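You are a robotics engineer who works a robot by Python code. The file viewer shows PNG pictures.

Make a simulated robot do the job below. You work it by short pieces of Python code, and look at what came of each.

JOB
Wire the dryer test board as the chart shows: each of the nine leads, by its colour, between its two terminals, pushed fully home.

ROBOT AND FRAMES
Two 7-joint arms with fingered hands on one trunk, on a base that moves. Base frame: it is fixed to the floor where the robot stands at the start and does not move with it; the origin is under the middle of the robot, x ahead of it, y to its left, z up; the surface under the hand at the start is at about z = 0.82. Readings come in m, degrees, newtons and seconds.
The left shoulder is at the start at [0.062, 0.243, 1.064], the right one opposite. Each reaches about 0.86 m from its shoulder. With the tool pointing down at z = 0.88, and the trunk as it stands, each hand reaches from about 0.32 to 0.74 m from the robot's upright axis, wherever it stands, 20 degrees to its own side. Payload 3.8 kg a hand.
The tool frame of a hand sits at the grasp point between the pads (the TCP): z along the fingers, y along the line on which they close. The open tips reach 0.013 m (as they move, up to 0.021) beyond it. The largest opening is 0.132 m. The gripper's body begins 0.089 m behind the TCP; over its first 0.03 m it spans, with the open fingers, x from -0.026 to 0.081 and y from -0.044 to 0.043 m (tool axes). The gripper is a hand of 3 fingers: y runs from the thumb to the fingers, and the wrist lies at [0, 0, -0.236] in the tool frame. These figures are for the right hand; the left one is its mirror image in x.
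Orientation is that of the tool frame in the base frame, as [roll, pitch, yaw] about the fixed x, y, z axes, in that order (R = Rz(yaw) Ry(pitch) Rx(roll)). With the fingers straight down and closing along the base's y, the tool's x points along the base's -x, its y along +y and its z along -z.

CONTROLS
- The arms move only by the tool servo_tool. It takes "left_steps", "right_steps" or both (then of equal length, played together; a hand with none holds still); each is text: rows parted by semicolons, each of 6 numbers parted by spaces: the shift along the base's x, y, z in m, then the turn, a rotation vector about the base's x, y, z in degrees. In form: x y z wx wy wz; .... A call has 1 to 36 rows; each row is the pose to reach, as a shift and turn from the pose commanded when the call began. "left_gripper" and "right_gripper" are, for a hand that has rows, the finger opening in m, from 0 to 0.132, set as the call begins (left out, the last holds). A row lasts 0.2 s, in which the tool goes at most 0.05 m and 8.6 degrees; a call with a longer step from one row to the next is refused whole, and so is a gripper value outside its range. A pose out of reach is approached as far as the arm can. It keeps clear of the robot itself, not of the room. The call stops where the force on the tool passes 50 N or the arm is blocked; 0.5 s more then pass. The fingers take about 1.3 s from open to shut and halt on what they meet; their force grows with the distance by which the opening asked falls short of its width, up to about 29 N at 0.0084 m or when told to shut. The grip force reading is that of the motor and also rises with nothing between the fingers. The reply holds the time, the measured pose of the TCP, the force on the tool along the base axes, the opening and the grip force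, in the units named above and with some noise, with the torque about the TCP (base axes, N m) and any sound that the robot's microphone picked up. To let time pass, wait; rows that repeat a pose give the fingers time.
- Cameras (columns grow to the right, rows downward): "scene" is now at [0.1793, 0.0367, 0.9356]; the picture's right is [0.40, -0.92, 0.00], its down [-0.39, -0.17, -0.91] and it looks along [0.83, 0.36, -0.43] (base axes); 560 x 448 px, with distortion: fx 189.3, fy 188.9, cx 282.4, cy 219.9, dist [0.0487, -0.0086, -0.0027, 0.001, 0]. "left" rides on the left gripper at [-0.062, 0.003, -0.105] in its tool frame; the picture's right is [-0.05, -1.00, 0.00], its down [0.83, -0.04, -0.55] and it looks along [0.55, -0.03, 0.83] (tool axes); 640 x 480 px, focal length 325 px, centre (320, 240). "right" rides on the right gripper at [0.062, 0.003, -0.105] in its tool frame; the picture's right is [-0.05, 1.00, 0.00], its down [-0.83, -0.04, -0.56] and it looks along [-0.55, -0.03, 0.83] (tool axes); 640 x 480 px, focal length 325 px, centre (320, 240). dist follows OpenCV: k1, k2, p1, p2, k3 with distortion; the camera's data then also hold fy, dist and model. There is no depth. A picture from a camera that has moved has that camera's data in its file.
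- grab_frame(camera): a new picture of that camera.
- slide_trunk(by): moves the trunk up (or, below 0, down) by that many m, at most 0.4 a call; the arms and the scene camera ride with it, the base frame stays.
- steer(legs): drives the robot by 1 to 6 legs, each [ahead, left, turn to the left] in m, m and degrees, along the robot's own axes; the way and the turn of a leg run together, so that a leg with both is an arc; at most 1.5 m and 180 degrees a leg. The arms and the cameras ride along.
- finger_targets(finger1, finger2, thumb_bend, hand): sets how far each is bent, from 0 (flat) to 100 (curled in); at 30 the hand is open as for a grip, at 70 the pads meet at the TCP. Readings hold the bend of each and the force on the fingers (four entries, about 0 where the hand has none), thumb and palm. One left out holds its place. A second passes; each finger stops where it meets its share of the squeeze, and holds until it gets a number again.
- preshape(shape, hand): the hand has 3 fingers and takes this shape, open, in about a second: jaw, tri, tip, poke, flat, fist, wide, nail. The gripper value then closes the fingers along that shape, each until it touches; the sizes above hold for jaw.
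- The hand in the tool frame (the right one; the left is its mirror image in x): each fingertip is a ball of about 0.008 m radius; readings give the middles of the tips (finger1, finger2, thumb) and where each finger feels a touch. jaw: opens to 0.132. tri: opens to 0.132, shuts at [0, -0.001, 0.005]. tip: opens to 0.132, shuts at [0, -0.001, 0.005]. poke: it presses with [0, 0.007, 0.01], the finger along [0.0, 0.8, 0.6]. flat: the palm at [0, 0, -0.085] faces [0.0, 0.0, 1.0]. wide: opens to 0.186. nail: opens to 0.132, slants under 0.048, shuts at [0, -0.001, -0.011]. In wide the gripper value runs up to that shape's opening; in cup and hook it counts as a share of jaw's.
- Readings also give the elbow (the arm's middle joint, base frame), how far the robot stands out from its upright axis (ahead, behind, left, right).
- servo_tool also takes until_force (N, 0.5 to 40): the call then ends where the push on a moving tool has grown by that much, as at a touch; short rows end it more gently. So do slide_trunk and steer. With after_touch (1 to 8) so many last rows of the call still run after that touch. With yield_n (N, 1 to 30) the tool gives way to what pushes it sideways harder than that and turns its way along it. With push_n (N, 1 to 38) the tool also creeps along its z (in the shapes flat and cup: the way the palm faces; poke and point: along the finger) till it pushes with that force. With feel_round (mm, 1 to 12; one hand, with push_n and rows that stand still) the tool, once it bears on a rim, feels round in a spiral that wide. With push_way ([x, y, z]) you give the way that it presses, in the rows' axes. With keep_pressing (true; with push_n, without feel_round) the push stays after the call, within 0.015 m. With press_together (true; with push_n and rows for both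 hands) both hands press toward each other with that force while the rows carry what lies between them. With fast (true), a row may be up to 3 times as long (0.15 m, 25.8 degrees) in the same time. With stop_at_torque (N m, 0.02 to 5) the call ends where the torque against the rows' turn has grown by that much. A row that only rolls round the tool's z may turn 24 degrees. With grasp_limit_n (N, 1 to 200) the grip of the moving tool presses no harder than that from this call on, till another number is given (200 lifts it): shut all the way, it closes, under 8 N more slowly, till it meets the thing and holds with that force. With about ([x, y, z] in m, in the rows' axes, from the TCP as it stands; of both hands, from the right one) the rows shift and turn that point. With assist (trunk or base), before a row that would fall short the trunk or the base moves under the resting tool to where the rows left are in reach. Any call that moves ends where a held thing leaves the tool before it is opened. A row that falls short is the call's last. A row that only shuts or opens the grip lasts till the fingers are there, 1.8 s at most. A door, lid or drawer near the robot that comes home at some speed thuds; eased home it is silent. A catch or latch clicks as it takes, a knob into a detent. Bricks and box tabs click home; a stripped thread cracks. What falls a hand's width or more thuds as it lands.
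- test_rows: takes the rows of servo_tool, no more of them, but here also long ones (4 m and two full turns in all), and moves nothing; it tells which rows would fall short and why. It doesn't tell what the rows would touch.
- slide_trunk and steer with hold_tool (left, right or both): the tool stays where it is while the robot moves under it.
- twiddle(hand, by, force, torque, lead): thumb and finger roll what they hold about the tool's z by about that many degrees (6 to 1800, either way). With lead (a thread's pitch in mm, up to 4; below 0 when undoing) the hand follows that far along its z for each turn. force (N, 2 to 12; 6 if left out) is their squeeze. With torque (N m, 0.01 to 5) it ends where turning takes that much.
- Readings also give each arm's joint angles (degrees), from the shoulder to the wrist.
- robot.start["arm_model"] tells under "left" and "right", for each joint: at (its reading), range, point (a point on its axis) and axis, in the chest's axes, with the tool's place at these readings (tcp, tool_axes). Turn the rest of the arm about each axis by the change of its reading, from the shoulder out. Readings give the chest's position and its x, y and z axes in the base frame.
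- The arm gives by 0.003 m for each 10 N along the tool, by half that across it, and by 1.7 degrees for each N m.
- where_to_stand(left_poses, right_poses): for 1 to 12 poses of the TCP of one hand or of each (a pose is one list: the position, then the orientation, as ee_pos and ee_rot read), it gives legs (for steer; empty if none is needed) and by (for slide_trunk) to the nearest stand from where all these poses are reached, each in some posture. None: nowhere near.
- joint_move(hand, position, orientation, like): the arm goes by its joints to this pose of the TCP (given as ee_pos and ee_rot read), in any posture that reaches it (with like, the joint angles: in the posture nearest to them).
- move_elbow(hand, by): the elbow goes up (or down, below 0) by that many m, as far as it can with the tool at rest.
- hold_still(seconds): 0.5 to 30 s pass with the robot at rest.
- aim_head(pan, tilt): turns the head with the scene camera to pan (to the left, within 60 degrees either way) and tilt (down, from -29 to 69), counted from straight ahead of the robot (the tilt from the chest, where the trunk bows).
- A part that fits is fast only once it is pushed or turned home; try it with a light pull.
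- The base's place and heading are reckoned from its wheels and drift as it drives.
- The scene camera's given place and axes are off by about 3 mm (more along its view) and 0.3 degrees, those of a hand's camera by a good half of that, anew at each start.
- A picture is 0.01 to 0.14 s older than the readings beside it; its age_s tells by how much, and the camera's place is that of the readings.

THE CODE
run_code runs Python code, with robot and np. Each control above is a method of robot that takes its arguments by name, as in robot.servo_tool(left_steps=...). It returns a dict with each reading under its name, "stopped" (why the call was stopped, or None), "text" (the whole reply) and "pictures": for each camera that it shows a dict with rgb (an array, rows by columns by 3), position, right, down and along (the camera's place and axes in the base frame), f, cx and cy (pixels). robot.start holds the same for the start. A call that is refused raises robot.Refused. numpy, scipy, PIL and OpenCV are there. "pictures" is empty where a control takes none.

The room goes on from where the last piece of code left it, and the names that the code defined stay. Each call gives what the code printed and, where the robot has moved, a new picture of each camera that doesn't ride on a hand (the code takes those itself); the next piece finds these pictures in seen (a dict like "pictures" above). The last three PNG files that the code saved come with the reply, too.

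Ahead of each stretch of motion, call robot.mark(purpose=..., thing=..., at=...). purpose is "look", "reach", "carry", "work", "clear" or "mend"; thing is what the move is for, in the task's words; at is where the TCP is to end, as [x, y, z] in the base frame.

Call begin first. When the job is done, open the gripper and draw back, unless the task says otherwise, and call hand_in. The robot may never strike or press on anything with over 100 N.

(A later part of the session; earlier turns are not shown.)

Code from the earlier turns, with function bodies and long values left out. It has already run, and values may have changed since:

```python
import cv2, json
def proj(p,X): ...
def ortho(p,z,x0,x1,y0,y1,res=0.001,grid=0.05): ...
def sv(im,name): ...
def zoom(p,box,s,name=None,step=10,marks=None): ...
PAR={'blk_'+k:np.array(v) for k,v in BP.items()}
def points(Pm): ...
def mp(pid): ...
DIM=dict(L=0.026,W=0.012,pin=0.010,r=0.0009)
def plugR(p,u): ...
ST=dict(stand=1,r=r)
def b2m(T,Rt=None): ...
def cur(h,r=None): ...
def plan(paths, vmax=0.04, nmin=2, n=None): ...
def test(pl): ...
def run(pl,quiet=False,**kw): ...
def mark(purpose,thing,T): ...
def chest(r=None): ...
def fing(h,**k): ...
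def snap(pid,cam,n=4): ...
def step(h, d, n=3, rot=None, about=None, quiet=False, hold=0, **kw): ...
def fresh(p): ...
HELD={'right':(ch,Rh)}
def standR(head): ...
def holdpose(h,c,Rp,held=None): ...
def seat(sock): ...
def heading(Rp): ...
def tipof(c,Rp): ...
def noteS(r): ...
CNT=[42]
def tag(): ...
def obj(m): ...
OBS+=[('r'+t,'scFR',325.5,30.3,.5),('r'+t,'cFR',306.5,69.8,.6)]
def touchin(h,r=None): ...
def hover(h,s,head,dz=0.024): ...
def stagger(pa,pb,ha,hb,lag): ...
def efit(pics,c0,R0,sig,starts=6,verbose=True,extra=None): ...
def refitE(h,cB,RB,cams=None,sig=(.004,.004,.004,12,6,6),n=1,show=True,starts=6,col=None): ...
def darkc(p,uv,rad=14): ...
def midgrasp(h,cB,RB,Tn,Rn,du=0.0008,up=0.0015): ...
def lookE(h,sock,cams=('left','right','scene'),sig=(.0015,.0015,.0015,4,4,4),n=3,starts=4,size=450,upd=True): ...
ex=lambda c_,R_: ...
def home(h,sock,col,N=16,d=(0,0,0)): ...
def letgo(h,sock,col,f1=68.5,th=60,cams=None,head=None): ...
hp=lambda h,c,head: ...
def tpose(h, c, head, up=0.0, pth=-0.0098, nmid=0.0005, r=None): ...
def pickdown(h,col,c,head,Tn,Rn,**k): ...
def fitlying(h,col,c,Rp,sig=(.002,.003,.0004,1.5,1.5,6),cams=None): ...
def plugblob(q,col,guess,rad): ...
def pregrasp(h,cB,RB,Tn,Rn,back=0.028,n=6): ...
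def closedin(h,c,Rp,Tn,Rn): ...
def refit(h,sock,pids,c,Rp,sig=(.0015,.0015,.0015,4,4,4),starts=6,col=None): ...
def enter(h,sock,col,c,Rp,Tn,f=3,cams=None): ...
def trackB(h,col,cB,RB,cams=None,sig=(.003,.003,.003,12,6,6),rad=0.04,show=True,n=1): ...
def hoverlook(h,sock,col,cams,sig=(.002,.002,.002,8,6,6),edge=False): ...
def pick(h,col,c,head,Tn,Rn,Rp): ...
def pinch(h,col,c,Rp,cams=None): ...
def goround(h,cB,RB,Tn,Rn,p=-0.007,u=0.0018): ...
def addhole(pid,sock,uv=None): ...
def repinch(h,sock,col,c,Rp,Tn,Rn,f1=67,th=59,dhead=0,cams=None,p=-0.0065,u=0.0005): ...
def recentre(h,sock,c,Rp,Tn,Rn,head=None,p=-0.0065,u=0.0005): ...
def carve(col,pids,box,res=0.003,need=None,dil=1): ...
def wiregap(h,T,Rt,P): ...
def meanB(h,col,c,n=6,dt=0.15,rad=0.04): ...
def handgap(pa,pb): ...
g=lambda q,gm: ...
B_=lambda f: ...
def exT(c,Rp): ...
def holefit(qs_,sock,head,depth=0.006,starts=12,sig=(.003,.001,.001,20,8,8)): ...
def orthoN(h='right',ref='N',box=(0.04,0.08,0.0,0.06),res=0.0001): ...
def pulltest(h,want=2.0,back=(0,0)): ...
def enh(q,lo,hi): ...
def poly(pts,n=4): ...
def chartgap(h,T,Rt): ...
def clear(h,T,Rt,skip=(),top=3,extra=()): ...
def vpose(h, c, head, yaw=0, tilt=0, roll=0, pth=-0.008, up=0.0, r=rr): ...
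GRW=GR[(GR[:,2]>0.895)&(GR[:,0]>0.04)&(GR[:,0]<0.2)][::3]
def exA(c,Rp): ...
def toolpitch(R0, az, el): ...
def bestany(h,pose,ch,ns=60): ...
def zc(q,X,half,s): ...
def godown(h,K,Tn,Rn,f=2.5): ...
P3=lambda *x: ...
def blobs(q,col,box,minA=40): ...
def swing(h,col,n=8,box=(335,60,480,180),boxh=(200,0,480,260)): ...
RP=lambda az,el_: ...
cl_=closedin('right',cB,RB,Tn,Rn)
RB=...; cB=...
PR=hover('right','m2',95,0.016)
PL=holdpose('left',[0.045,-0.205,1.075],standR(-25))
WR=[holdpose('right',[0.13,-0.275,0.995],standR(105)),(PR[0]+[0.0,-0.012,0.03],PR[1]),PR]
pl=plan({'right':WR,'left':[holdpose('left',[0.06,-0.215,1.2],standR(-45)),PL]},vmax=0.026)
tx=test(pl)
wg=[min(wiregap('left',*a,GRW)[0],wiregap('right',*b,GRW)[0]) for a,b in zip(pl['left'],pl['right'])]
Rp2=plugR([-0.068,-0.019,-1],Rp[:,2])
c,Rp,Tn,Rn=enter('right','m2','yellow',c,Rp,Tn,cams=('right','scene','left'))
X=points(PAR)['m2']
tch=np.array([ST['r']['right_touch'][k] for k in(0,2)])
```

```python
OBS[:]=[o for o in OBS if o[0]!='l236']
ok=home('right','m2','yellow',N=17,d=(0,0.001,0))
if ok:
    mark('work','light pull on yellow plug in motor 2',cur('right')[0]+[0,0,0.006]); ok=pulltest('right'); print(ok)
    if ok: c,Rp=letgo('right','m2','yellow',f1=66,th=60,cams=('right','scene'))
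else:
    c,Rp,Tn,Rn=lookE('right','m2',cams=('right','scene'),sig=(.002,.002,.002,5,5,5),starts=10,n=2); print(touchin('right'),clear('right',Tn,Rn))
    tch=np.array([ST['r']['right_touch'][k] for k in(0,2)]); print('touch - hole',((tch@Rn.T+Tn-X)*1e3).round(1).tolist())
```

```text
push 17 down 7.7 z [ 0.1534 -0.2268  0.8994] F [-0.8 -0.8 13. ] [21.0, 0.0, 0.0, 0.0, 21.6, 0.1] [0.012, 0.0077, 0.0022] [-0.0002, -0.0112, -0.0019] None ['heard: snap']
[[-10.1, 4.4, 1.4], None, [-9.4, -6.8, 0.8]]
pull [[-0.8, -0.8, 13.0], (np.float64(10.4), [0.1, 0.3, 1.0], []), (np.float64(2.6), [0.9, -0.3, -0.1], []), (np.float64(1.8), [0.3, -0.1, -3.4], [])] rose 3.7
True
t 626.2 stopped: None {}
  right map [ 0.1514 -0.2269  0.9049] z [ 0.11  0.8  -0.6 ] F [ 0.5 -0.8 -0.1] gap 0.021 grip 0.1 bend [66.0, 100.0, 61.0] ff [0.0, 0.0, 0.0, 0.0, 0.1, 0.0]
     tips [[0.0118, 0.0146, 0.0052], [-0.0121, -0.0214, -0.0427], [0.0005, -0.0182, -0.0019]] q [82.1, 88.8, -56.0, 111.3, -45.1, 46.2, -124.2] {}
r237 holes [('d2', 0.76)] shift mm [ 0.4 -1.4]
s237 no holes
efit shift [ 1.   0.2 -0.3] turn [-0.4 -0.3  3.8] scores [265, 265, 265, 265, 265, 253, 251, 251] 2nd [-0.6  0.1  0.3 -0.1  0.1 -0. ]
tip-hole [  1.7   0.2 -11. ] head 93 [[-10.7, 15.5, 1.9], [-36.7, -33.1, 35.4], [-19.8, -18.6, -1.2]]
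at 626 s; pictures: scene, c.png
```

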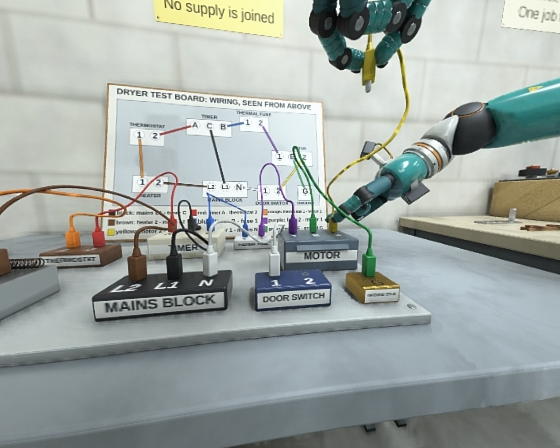

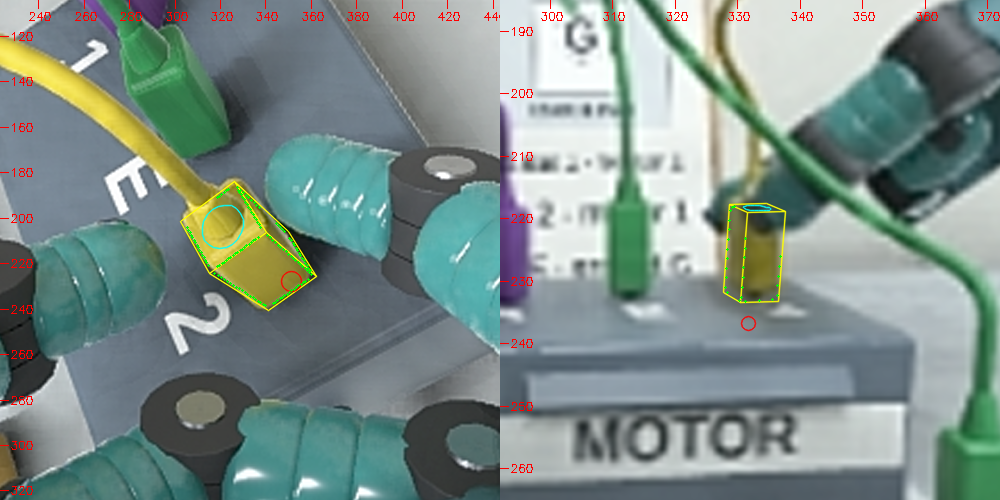

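```python
q37=fresh(mp('r237')); ce,Re=efit([q37,fresh(mp('s237'))],seat('mE'),standR(70),(.003,.0015,.0015,20,3,3),starts=8); print('mE',((tipof(ce,Re)-points(PAR)['mE'])*1e3).round(1))
TR,RR=cur('right')
WR=[(TR+[0.0,-0.012,0.004],RR),(TR+[0.0,-0.05,0.025],RR),hp('right',[0.125,-0.345,0.985],106)]
pR=plan({'right':WR},vmax=0.033)['right']
PL=hover('left','d2',15,0.016); WL=[holdpose('left',[0.028,-0.165,1.015],standR(-2)),holdpose('left',[0.032,-0.146,0.955],standR(12)),(PL[0]+[-0.003,0.0,0.02],PL[1]),PL]
pL=plan({'left':WL},vmax=0.022)['left']; pl=stagger(pR,pL,'right','left',2); tx=test(pl); print(len(pR),len(pL),tx)
wg=[wiregap('left',*p,GRW)[0] for p in pL]; print(wg,[clear('left',*p,top=1)[0] for p in pL][-5:],[clear('right',*p,top=1)[0] for p in pR][:4]); hg2=[handgap(a,b) for a,b in zip(pl['left'],pl['right'])]; print(hg2)
if tx.startswith('every') and min(wg)>8 and min(hg2)>50:
    mark('carry','yellow lead to door switch 2',PL[0]); r=run(pl)
    c,Rp,Tn,Rn=hoverlook('left','d2','yellow',('left','scene','right')); t=str(CNT[0])
    sv(np.hstack([np.asarray(mp('r'+t)['rgb']).astype(np.uint8),np.asarray(mp('l'+t)['rgb']).astype(np.uint8)]),'a.png')
```

```text
efit shift [-0.1  1.1 -1.1] turn [-8.4 -1.8 -0.4] scores [255, 255, 249, 199, 199, 198, 198, 195] 2nd [-0.4  0.2  0.3 -0.1 -0.  -0.1]
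mE [ 1.1 -0.  -9.9]
7 12 every row is in reach
left fingertips at the last pose, as now bent (base frame): [[0.442, 0.122, 0.904], [0.419, 0.074, 0.927], [0.45, 0.1, 0.905]]
right fingertips at the last pose, as now bent (base frame): [[0.57, -0.074, 0.987], [0.536, -0.124, 1.01], [0.536, -0.084, 0.992]]
[70, 65, 55, 44, 36, 34, 40, 39, 35, 27, 21, 19] [('wire_d1/f1', 51), ('wire_d1/f1', 34), ('wire_d1/f1', 18), ('wire_d1/f1', 12), ('wire_d1/f1', 12)] [('plug_m2/f1', -1), ('plug_m2/f1', 19), ('wire_m2/f1', 45), ('wire_m2/f1', 71)]
[130, 130, 132, 140, 151, 158, 163, 162, 161, 161, 160, 161, 162, 164]
t 629.5 stopped: None {"left joints allow a turn about the tool's z of": [270.0, -80.0], "right joints allow a turn about the tool's z of": [320.0, -30.0]}
  >> left joints allow a turn about the tool's z of: [270.0, -80.0]
  >> right joints allow a turn about the tool's z of: [320.0, -30.0]
  right map [ 0.1296 -0.35    0.9856] z [-0.07  0.79 -0.61] F [-0.2 -0.5 -0.4] gap 0.0206 grip 0.0 bend [66.0, 100.0, 61.0] ff [0.0, 0.0, 0.0, 0.0, 0.0, 0.0]
     tips [[0.0118, 0.0146, 0.0052], [-0.0121, -0.0214, -0.0427], [0.0005, -0.0182, -0.0019]] q [82.2, 97.4, -48.6, 93.5, -29.6, 79.6, -145.0] {}
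  left map [ 0.0391 -0.1465  0.8996] z [ 0.78  0.2  -0.6 ] F [-0.7  1.3  0.3] gap 0.0081 grip 16.6 bend [72.0, 100.0, 64.0] ff [16.0, 0.1, 0.0, 0.0, 16.0, 0.1]
     tips [[-0.0123, 0.0067, -0.0007], [0.0119, -0.0223, -0.0438], [0.0001, -0.0128, -0.0008]] q [148.1, 9.7, -97.3, 118.4, -104.0, 101.2, 95.4] {'left_touch': [[-0.0083, 0.0023, -0.0001], None, [-0.0028, -0.0078, -0.0007]]}
   off target mm [ 2.8 -0.6 -0.6] deg 0.28
   off target mm [-1.1 -2.3  0.8] deg 0.15
l238 holes [('d2', 0.8)] shift mm [-0.4 -1.6]
s238 no holes
r238 holes [('d2', 0.81)] shift mm [ 0.4 -1.1]
  prior [-1.  -0.4 16.9] [-0.002  0.002 -1.   ]
yellow shift [-0.  -0.9  1.4] turn [ 8.6 -1.6  4.7] sd [0.3 0.1 0.2] [1.7 0.6 0.8] n [(72, 174), (6, 11), (28, 144)] rms 0.71 {}
  colour fit [-2.8 -1.9 17. ] [-0.014 -0.084 -0.996]
efit shift [ 1.6  0.1 -1.3] turn [-1.4 -4.   0.7] scores [234, 230, 206, 186] 2nd [-0.1  0.2 -0.  -0.5  0.1 -0.1]
  edge fit [-3.  -2.4 15.6] [-0.081 -0.104 -0.991]
  use [-2.9 -2.2 16.3] [-0.048 -0.094 -0.994] head 7 [[-7.0, -5.2, 2.4], None, [-7.1, 6.2, 1.0]]
at 629 s; pictures: scene, f.png, a.png
```

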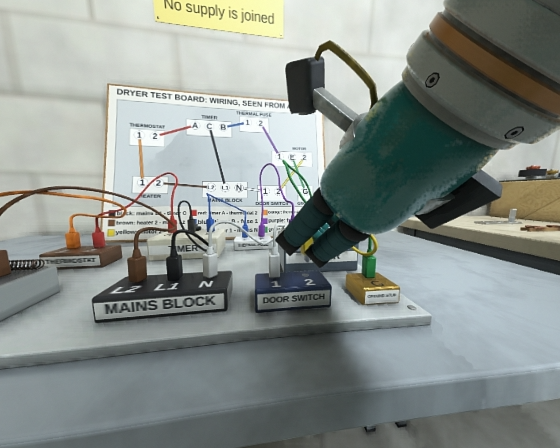

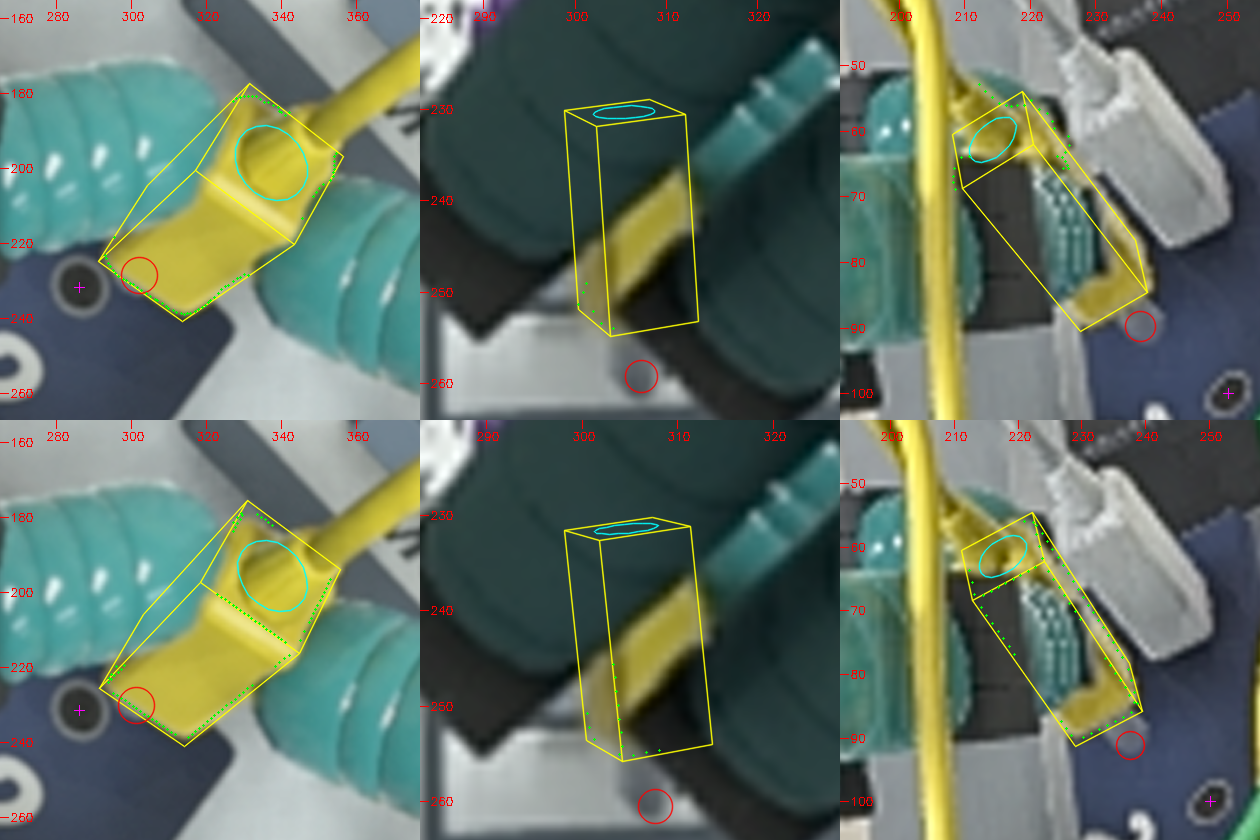

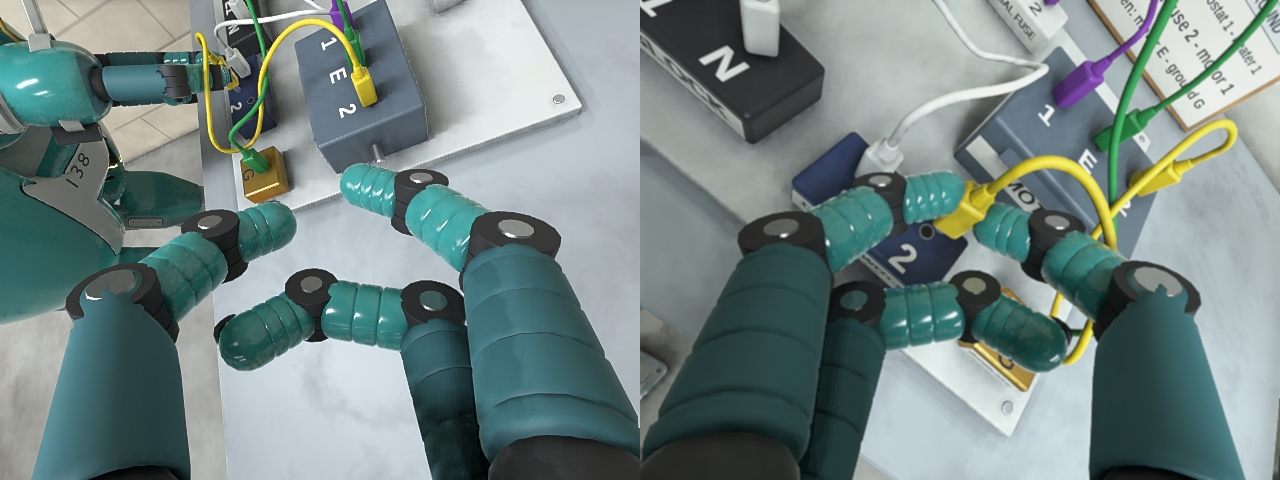

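```python
Rp2=plugR([-0.035,-0.088,-1],Rp[:,2]); c=tipof(c,Rp)-Rp2[:,0]*(DIM['L']/2+DIM['pin']); Rp=Rp2; HELD['left']=(Rn.T@(c-Tn),Rn.T@Rp)
print(clear('left',*holdpose('left',seat('d2'),standR(heading(Rp))),top=4))
c,Rp,Tn,Rn=enter('left','d2','yellow',c,Rp,Tn,cams=('left','right')); print(noteS(ST['r'])[1:])
X=points(PAR)['d2']; tch=np.array([ST['r']['left_touch'][k] for k in(0,2)]); print('touch - hole',((tch@Rn.T+Tn-X)*1e3).round(1).tolist())
```

```text
[('plug_d1/f1', 8), ('door/f1m', 10), ('wire_d1/f1', 13), ('wire_G/thp', 18)]
align mm [  2.9   2.2 -13.3] tilt [ 5. -2.  0.]
went down 6.8 stopped in row 6 (le [-1.3 -0.8 -0.6] [15.3, 0.0, 0.1, 0.1, 15.7, 0.1] [[-0.0118, 0.0055, -0.0005], [0.0119, -0.0223, -0.0438], [-0.0003, -0.0125, -0.0023]]
l239 no holes
r239 no holes
efit shift [-0.4  0.4  0.2] turn [-1.5 -3.8  2.7] scores [202, 193, 191, 189] 2nd [-0.8 -0.2  1.1  0.5  1.3 -0.1]
  tip-hole mm [-1.4 -3.6 -3.4] prior [ 0.  -2.  -3.8] axis [-0.055 -0.054 -0.997] head 8.4
[[-6.9, -5.6, 1.2], None, [-7.2, 6.4, 0.2]] [('door/f1m', 8), ('plug_d1/f1', 10), ('wire_d1/f1', 14)]
[]
touch - hole [[-2.0, 3.4, 25.8], [0.5, -8.3, 26.1]]
at 632 s; pictures: scene, f.png
```

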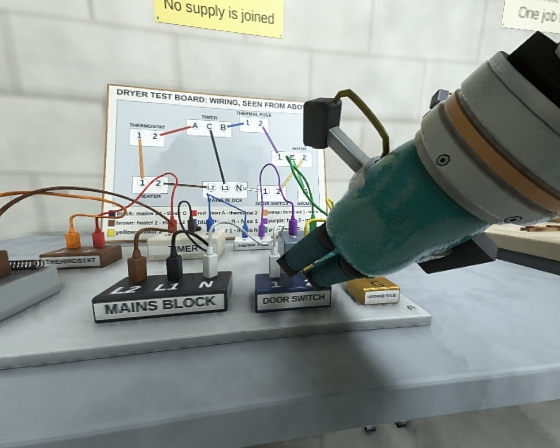

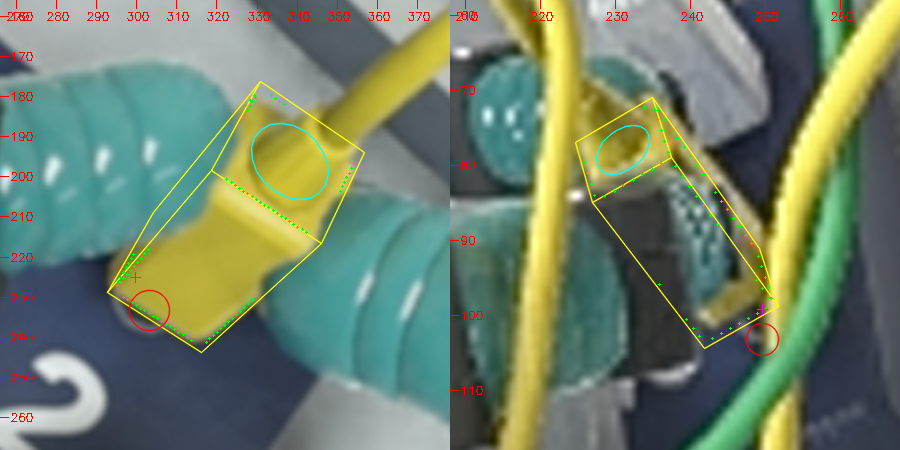

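```python
ok=home('left','d2','yellow',N=17,d=(0.0003,0.0003,0))
if ok:
    mark('work','light pull on yellow plug in door switch 2',cur('left')[0]+[0,0,0.006]); ok=pulltest('left'); print(ok)
    if ok: c,Rp=letgo('left','d2','yellow',f1=67,th=59,cams=('left','right'))
else:
    c,Rp,Tn,Rn=lookE('left','d2',cams=('left','right'),sig=(.002,.002,.002,5,5,5),starts=10,n=2); print(touchin('left'),clear('left',Tn,Rn))
    tch=np.array([ST['r']['left_touch'][k] for k in(0,2)]); print('touch - hole',((tch@Rn.T+Tn-X)*1e3).round(1).tolist())
```

```text
push 17 down 8.4 z [ 0.0412 -0.1445  0.8703] F [-0.9 -1.1 12.6] [18.1, 0.1, 0.0, 0.1, 19.0, 0.0] [-0.0117, 0.0042, -0.001] [-0.0003, -0.0139, -0.0015] None ['heard: snap']
[[-8.8, -4.0, 2.1], None, [-7.4, 7.0, -0.3]]
pull [[-0.9, -1.1, 12.6], (np.float64(10.1), [-0.5, -1.4, -2.6], [])] rose 3.5
True
t 637.0 stopped: None {}
  left map [ 0.0426 -0.1439  0.8734] z [ 0.8   0.25 -0.55] F [-0.4 -0.8  0. ] gap 0.0193 grip 0.0 bend [68.0, 100.0, 60.0] ff [0.1, 0.0, 0.1, 0.0, 0.1, 0.0]
     tips [[-0.0126, 0.0116, 0.0049], [0.0119, -0.0223, -0.0438], [0.0004, -0.0196, -0.0015]] q [147.0, 4.0, -101.9, 114.6, -104.6, 102.1, 94.9] {}
l240 no holes
r240 no holes
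efit shift [-0.3  0.8  0.8] turn [-3.9 -0.3 -0.9] scores [299, 299, 299, 298, 298, 298, 296, 295] 2nd [ 0.1  0.  -0.  -0.   0.   0. ]
tip-hole [-0.8 -0.6 -9.7] head 11 [[-3.8, -16.5, -2.2], [-25.9, 29.1, 37.1], [-10.1, 17.3, -2.1]]
at 637 s; pictures: scene, c.png
```

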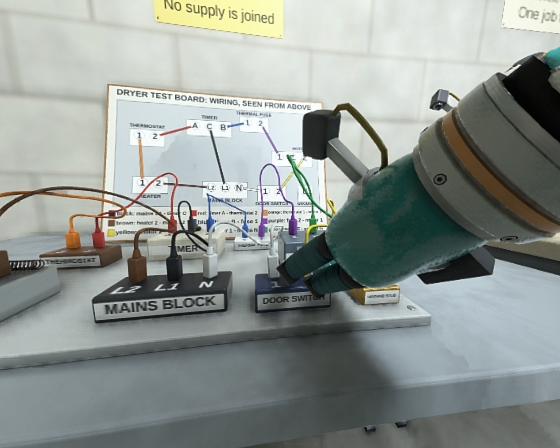

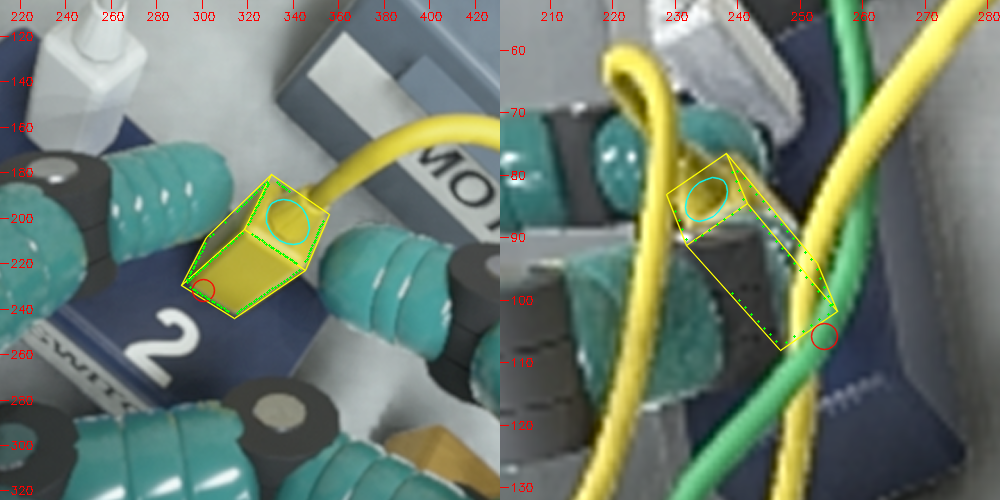

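```python
TL,RL=cur('left'); TR,RR=cur('right')
for end,hh in(([-0.035,-0.17,1.06],-12),([-0.02,-0.18,1.06],-12),([-0.01,-0.19,1.06],-5)):
    WL=[(TL+[-0.013,-0.002,0.005],RL),(TL+[-0.032,-0.005,0.028],RL),hp('left',[-0.012,-0.158,0.97],5),hp('left',end,hh)]
    pL=plan({'left':WL},vmax=0.033)['left']; pR=plan({'right':[hp('right',[0.13,-0.40,1.07],108)]},n=len(pL))['right']; pl={'left':pL,'right':pR}; tx=test(pl); print(len(pL),tx.split('\n')[0])
    if tx.startswith('every'): break
print([clear('left',*p,top=1)[0] for p in pL][:5],[wiregap('left',*p,GRW)[0] for p in pL],[handgap(a,b) for a,b in zip(pL,pR)][::3])
if tx.startswith('every'):
    mark('clear','yellow plug in door switch 2',WL[-1][0]); r=run(pl)
    t=tag()
    for c_ in('left','right','scene'): snap(c_[0]+t,c_,8)
    ql,qr,qs=[fresh(mp(k+t)) for k in 'lrs']
    sv(np.hstack([np.asarray(qr['rgb']).astype(np.uint8),np.asarray(ql['rgb']).astype(np.uint8)]),'a.png'); sv(zoom(g(qs,0.85),(0,70,430,340),3.4,step=50),'b.png'); print(t)
```

```text
9 every row is in reach
[('plug_d2/f1', -1), ('plug_d2/th', 15), ('wire_d2/f1', 32), ('wire_d2/f1', 56), ('wire_d2/f1', 82)] [17, 29, 43, 64, 79, 83, 95, 107, 113] [177, 196, 222]
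t 639.3 stopped: None {"left joints allow a turn about the tool's z of": [240.0, -100.0], "right joints allow a turn about the tool's z of": [320.0, -30.0]}
  >> left joints allow a turn about the tool's z of: [240.0, -100.0]
  >> right joints allow a turn about the tool's z of: [320.0, -30.0]
  left map [-0.0404 -0.1704  1.0628] z [ 0.79 -0.02 -0.61] F [-0.4  0.6 -0.2] gap 0.0206 grip 0.1 bend [67.0, 100.0, 60.0] ff [0.1, 0.0, 0.1, 0.1, 0.0, 0.0]
     tips [[-0.0124, 0.013, 0.0052], [0.0119, -0.0223, -0.0438], [0.0004, -0.0196, -0.0015]] q [162.5, 20.0, -72.7, 123.8, -89.4, 105.3, 69.8] {}
  right map [ 0.1326 -0.4045  1.0718] z [-0.1   0.79 -0.61] F [-0.1 -0.7 -0.2] gap 0.0206 grip 0.0 bend [66.0, 100.0, 61.0] ff [0.1, 0.0, 0.0, 0.1, 0.1, 0.0]
     tips [[0.0118, 0.0146, 0.0052], [-0.0121, -0.0214, -0.0427], [0.0005, -0.0182, -0.0019]] q [91.1, 95.3, -44.3, 77.3, -30.4, 99.3, -141.5] {}
   off target mm [-0.8 -1.9  1.6] deg 0.31
   off target mm [ 0.7 -0.2  0.6] deg 0.31
241
at 639 s; pictures: scene, a.png, b.png
```

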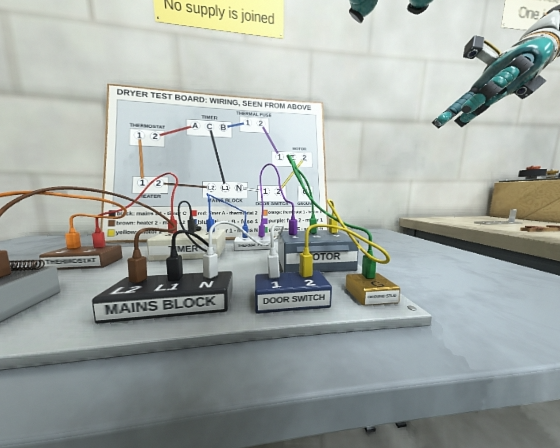

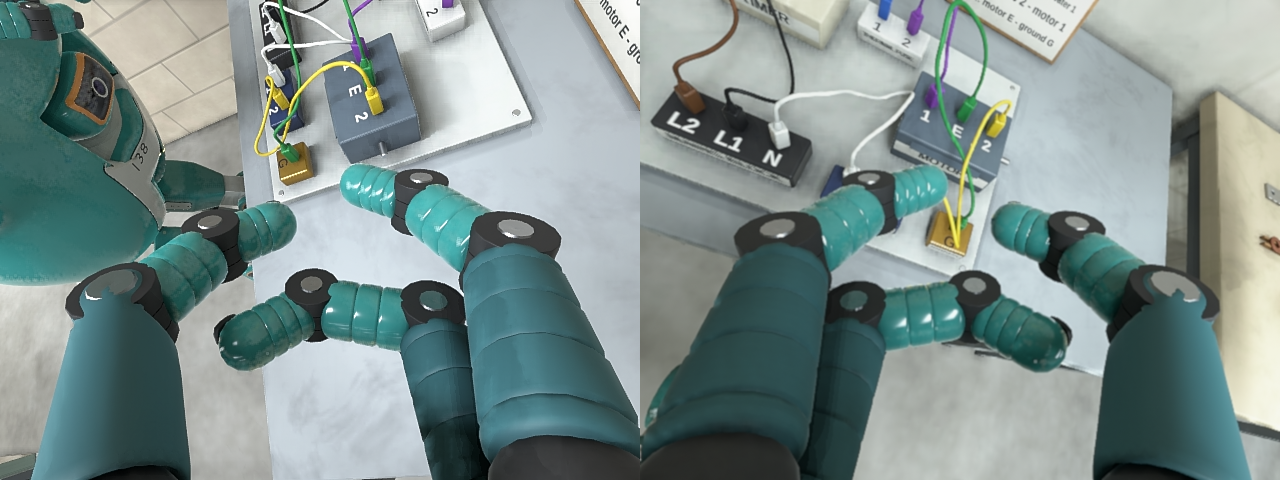

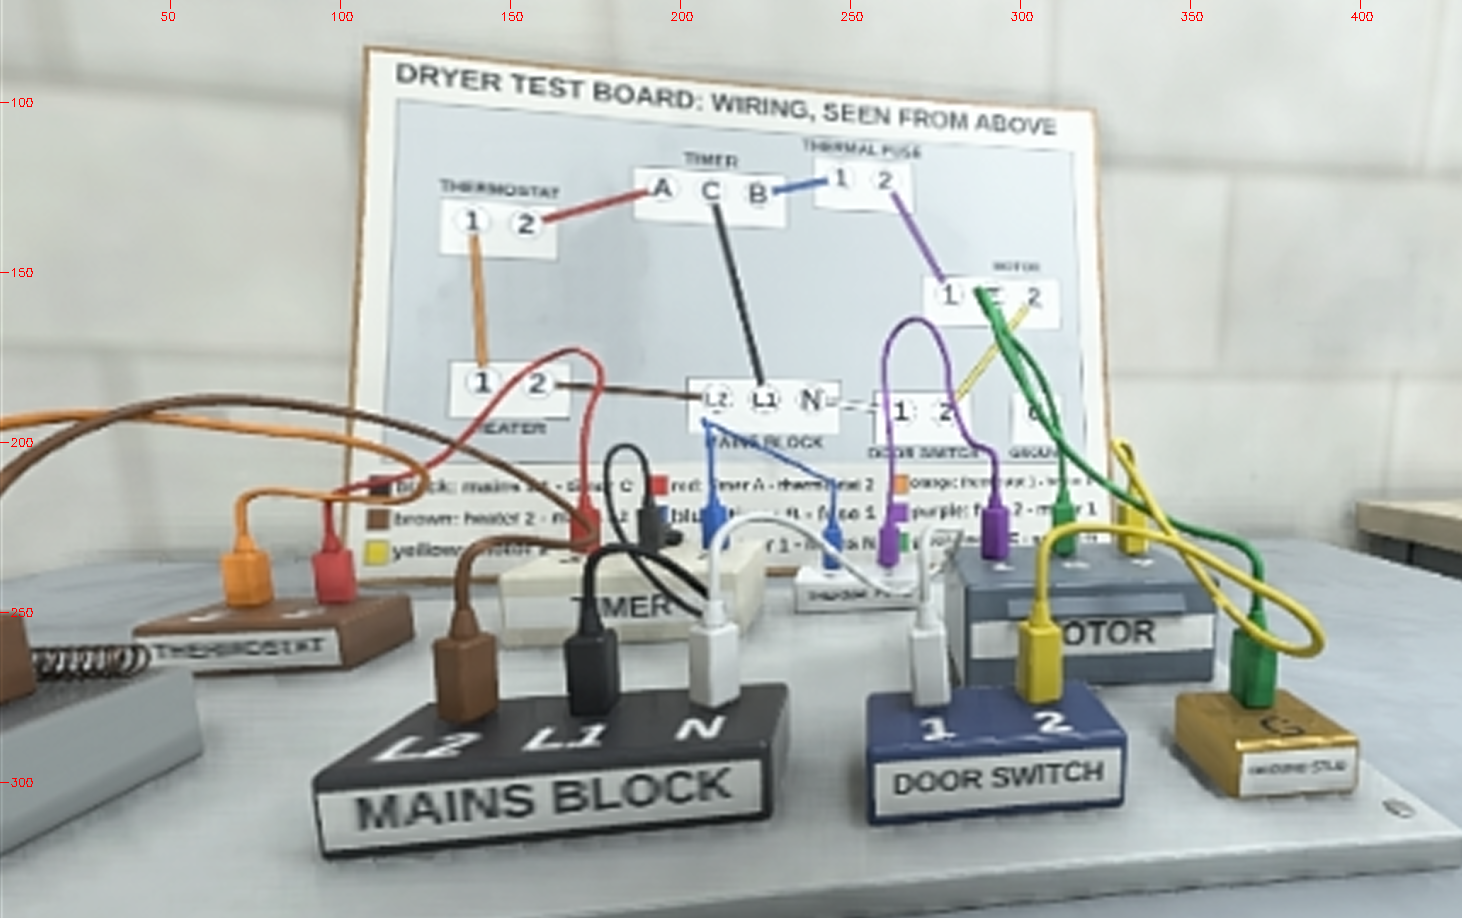

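```python
P=points(PAR); order=['h1','h2','s1','s2','tA','tC','tB','f1','f2','m1','mE','m2','L2','L1','N','d1','d2','G']
def crop(q,s,w=9,up=22,dn=6):
    X=P[s]; sc=q['f']/((X-q['position'])@q['along'])/1000; u,v=proj(q,X); k=110/(2*w*sc*1.3)
    box=(u-w*sc*1.3,v-(up+14)*sc*1.1,u+w*sc*1.3,v+dn*sc); src=np.asarray(g(q,0.75)['rgb']).astype(np.uint8)
    W=110;H=220; U,V=np.meshgrid(box[0]+np.arange(W)/k,box[1]+np.arange(H)/k); im=cv2.remap(src,U.astype(np.float32),V.astype(np.float32),cv2.INTER_CUBIC)
    for z in(0,DIM['L']):
        a=proj(q,X+[0,0,z]); y=int(round((a[1]-box[1])*k)); cv2.line(im,(0,y),(14,y),(255,0,255),1); cv2.line(im,(W-14,y),(W,y),(255,0,255),1)
    cv2.putText(im,s,(2,12),0,0.45,(255,0,0),1); return im
qn=fresh(mp('s241')); q97=fresh(mp('s197'))
row=lambda q,ss:np.hstack([crop(q,s) for s in ss])
sv(np.vstack([row(qn,order[2:10]),row(qn,order[10:]),row(q97,order[:8])]),'a.png')
res={}
for s in order:
    if s in('h1','h2'): pics=[q97,fresh(mp('s200'))]
    else: pics=[qn]
    c_,R_=efit(pics,seat(s),standR(0),(.002,.0007,.0007,30,1.5,1.5),starts=8,verbose=False); res[s]=round(float((tipof(c_,R_)-P[s])[2]*-1e3),1)
print(res)
```

```text
{'h1': 9.9, 'h2': 10.0, 's1': 9.4, 's2': 10.8, 'tA': 8.8, 'tC': 10.5, 'tB': 9.6, 'f1': 9.3, 'f2': 9.4, 'm1': 11.0, 'mE': 10.3, 'm2': 10.6, 'L2': 8.9, 'L1': 10.3, 'N': 9.2, 'd1': 8.5, 'd2': 9.2, 'G': 10.7}
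at 639 s; pictures: a.png
```

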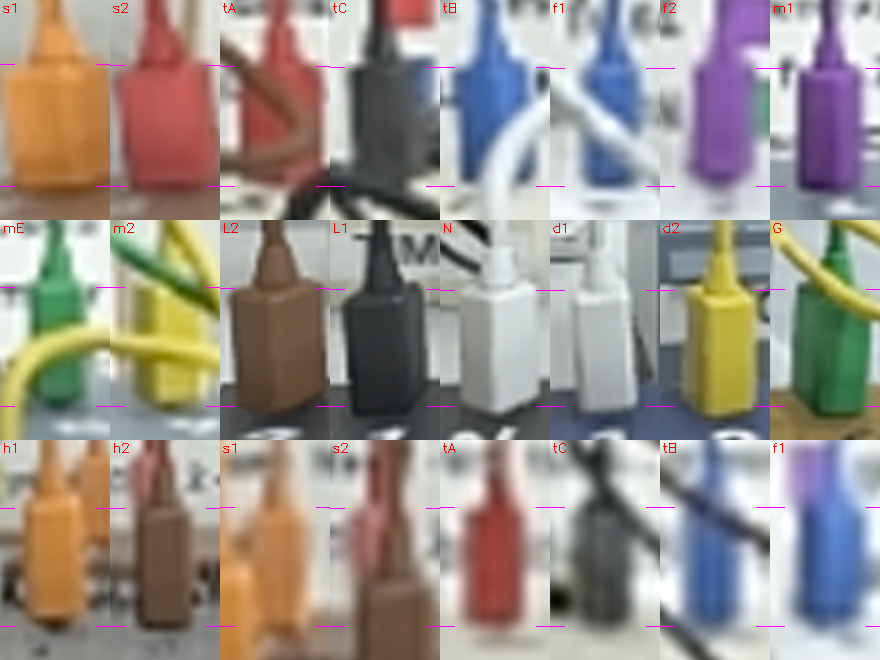

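```python
qo=fresh(mp('s213b')); snap('s242','scene',16); CNT[0]=242; 
for pid in('s242',): OBS.append((pid,'scFR',*[float(x) for x in proj(fresh(mp(pid)),P['scFR'])],1.0))
qn=fresh(mp('s242')); OBS[:]=[o for o in OBS if o[0]!='s242']
def crop2(q,X,half=16,s=14): u,v=proj(q,X); return zoom(g(q,0.9),(u-half,v-half-4,u+half,v+half-4),s,step=5,marks=[proj(q,X+[0,0,dz]) for dz in(-DIM['L']/2,DIM['L']/2)])
sv(np.vstack([np.hstack([crop2(q,seat(s),18,11) for s in('N','d1','d2')]) for q in(qo,qn)]),'a.png')
for s,hh in(('L2',-27),('L1',-5),('N',48),('d1',3),('d2',10),('G',0)):
    o=[]
    for pics in([qo],[qn],[qn,fresh(mp('r241'))]):
        c_,R_=efit(pics,seat(s),standR(hh),(.002,.001,.001,8,3,3),starts=8,verbose=False); o.append((((c_-seat(s))*1e3).round(1).tolist(),R_[:2,0].round(2).tolist()))
    print(s,o)
```

```text
L2 [([1.3, -1.5, 0.9], [-0.03, 0.0]), ([1.2, -1.2, 1.1], [-0.01, 0.02]), ([2.1, -0.7, 0.8], [0.02, 0.04])]
L1 [([0.4, -1.2, -0.8], [0.03, 0.02]), ([0.5, -0.9, -0.5], [0.03, 0.01]), ([0.8, -0.7, -0.4], [0.04, 0.01])]
N [([0.2, -1.4, 1.6], [-0.05, 0.02]), ([0.3, -1.0, 0.8], [0.02, -0.01]), ([0.7, -0.6, 0.6], [0.01, 0.02])]
d1 [([0.2, -0.1, 1.4], [-0.02, 0.01]), ([0.0, 0.8, 2.0], [-0.04, -0.02]), ([1.4, 0.8, 1.6], [-0.05, -0.03])]
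d2 [([-0.1, 1.0, 1.9], [-0.0, 0.01]), ([-0.1, -0.9, 0.8], [0.0, -0.03]), ([0.5, -1.1, 0.7], [-0.05, -0.0])]
G [([0.3, 0.2, -0.5], [0.03, -0.02]), ([-0.2, -0.1, -0.7], [0.03, -0.0]), ([-1.1, 0.7, 0.1], [0.01, 0.0])]
at 639 s; pictures: a.png
```

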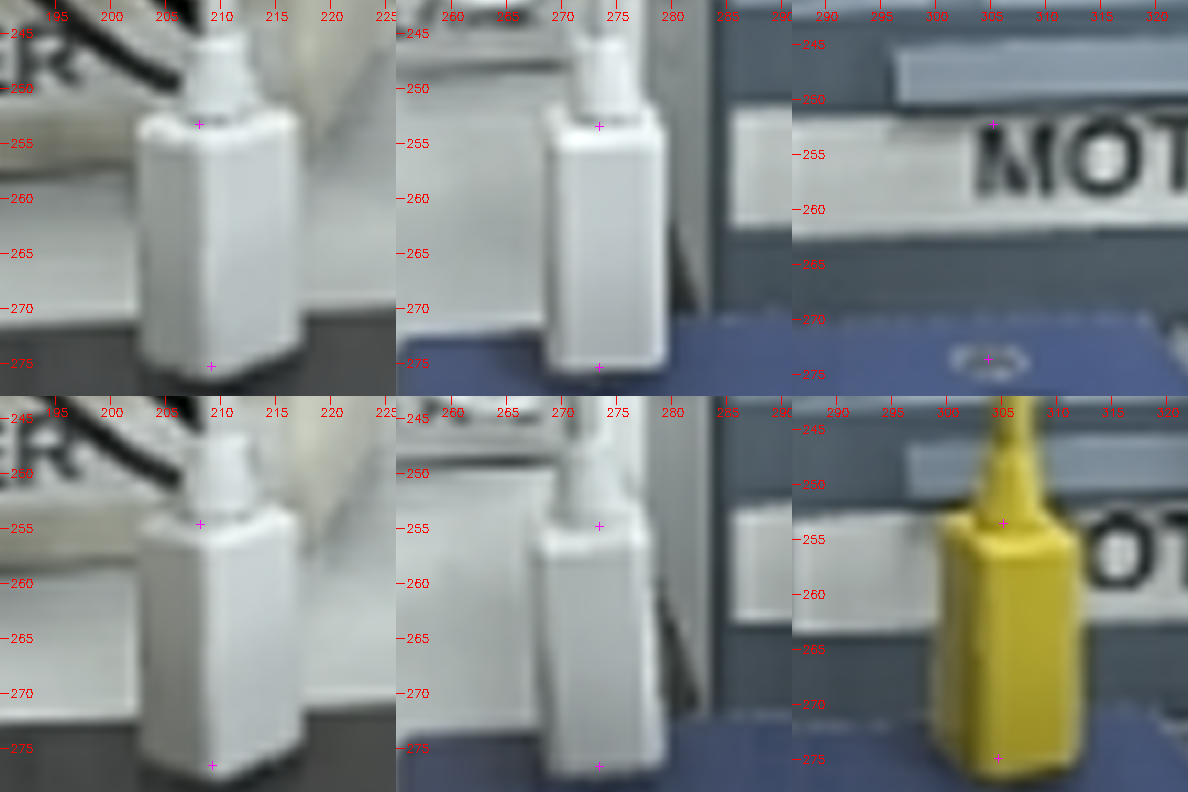

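```python
zt=P['d1'][2]; bx=(0.02,0.065,-0.16,-0.09)
ims=[]
for pid in('l205','l208','l211','l212','l238','l240'):
    q=fresh(mp(pid)); im=ortho(g(q,0.8),zt,*bx,res=0.00015,grid=0.005); cv2.putText(im,pid,(380,290),0,0.6,(255,255,0),2); ims.append(im)
    print(pid,(q['position']-P['d1']).round(3))
sv(np.vstack([np.hstack(ims[:3]),np.hstack(ims[3:])]),'a.png')
```

```text
l205 [-0.076  0.042  0.131]
l208 [-0.073  0.039  0.107]
l211 [-0.063  0.014  0.118]
l212 [-0.059  0.013  0.12 ]
l238 [-0.067 -0.017  0.142]
l240 [-0.068 -0.026  0.115]
at 639 s; pictures: a.png
```

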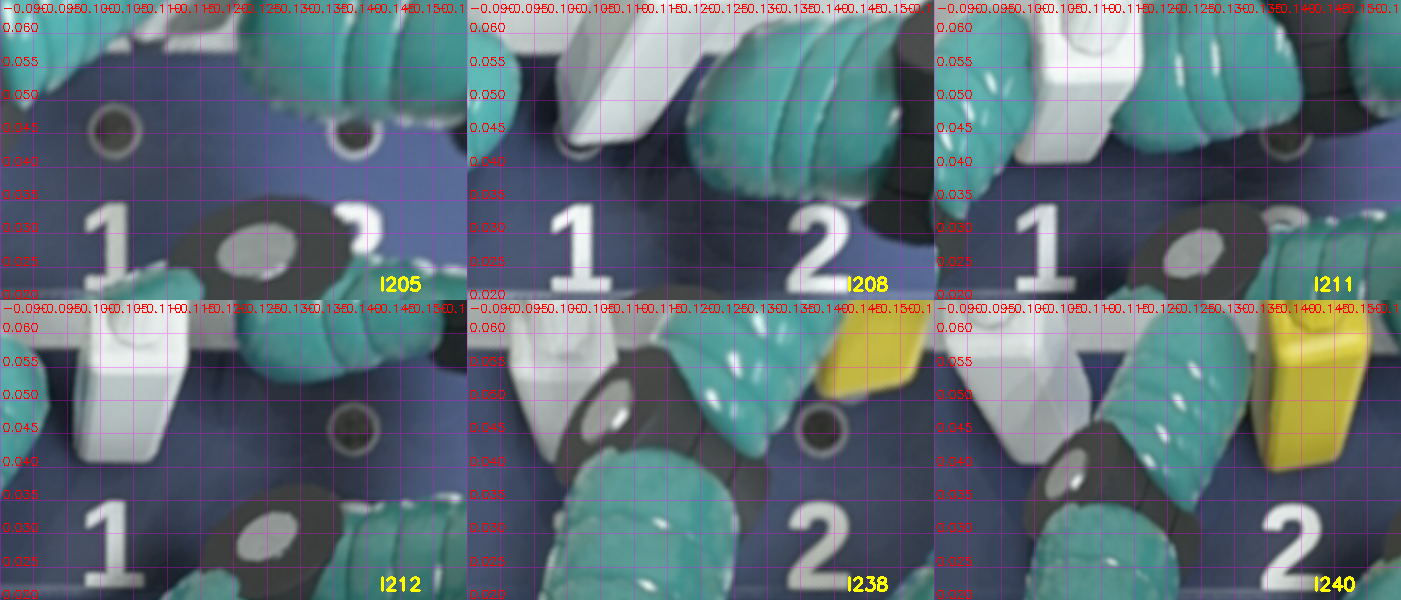

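```python
TL,RL=cur('left'); TR,RR=cur('right')
for dl in([-0.02,-0.01,0.02],[-0.015,-0.02,0.0],[0,-0.02,0.02]):
    pl=plan({'left':[(TL+dl,RL)],'right':[(TR+[-0.04,-0.02,0.03],RR)]},n=7); tx=test(pl); print(tx.split('\n')[0])
    if tx.startswith('every'): break
if tx.startswith('every'):
    mark('clear','dryer test board',pl['left'][-1][0]); r=run(pl,left_gripper=0.08,right_gripper=0.08)
    t=tag()
    for c_ in('left','right','scene'): snap(c_[0]+t,c_,6)
    ql,qr,qs=[fresh(mp(k+t)) for k in 'lrs']
    sv(np.hstack([np.asarray(qr['rgb']).astype(np.uint8),np.asarray(ql['rgb']).astype(np.uint8)]),'a.png'); sv(zoom(g(qs,0.85),(0,70,430,340),3.2,step=50),'b.png')
    print({s:round(float((tipof(*efit([qs],seat(s),standR(0),(.002,.0007,.0007,30,1.5,1.5),starts=6,verbose=False))-P[s])[2]*-1e3),1) for s in order[2:]})
```

```text
every row is in reach
t 641.1 stopped: None {"left joints allow a turn about the tool's z of": [240.0, -100.0], "right joints allow a turn about the tool's z of": [310.0, -30.0]}
  >> left joints allow a turn about the tool's z of: [240.0, -100.0]
  >> right joints allow a turn about the tool's z of: [310.0, -30.0]
  left map [-0.06   -0.1785  1.0833] z [ 0.79 -0.01 -0.61] F [0.1 0.3 0.5] gap 0.0787 grip 0.1 bend [46.0, 46.0, 46.0] ff [0.1, 0.0, 0.0, 0.1, 0.1, 0.0]
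     tips [[-0.0125, 0.0472, 0.0045], [0.0113, 0.0481, 0.005], [-0.0001, -0.0487, 0.0033]] q [165.6, 18.6, -69.4, 120.5, -85.8, 107.0, 69.0] {}
  right map [ 0.0927 -0.4252  1.1009] z [-0.09  0.79 -0.61] F [-0.7  0.1  0.8] gap 0.0798 grip 0.0 bend [46.0, 46.0, 46.0] ff [0.0, 0.0, 0.0, 0.0, 0.0, 0.0]
     tips [[0.0119, 0.0472, 0.0056], [-0.012, 0.048, 0.0055], [-0.0003, -0.0493, 0.0045]] q [89.2, 102.8, -42.3, 80.2, -25.3, 102.0, -141.6] {}
   off target mm [0.3 2.  0.5] deg 0.22
   off target mm [ 0.2 -0.7 -0.9] deg 0.1
{'s1': 9.5, 's2': 11.2, 'tA': 8.9, 'tC': 11.0, 'tB': 9.8, 'f1': 9.0, 'f2': 9.7, 'm1': 11.0, 'mE': 10.6, 'm2': 10.8, 'L2': 9.0, 'L1': 11.0, 'N': 9.3, 'd1': 8.1, 'd2': 9.0, 'G': 10.7}
at 641 s; pictures: scene, a.png, b.png
```

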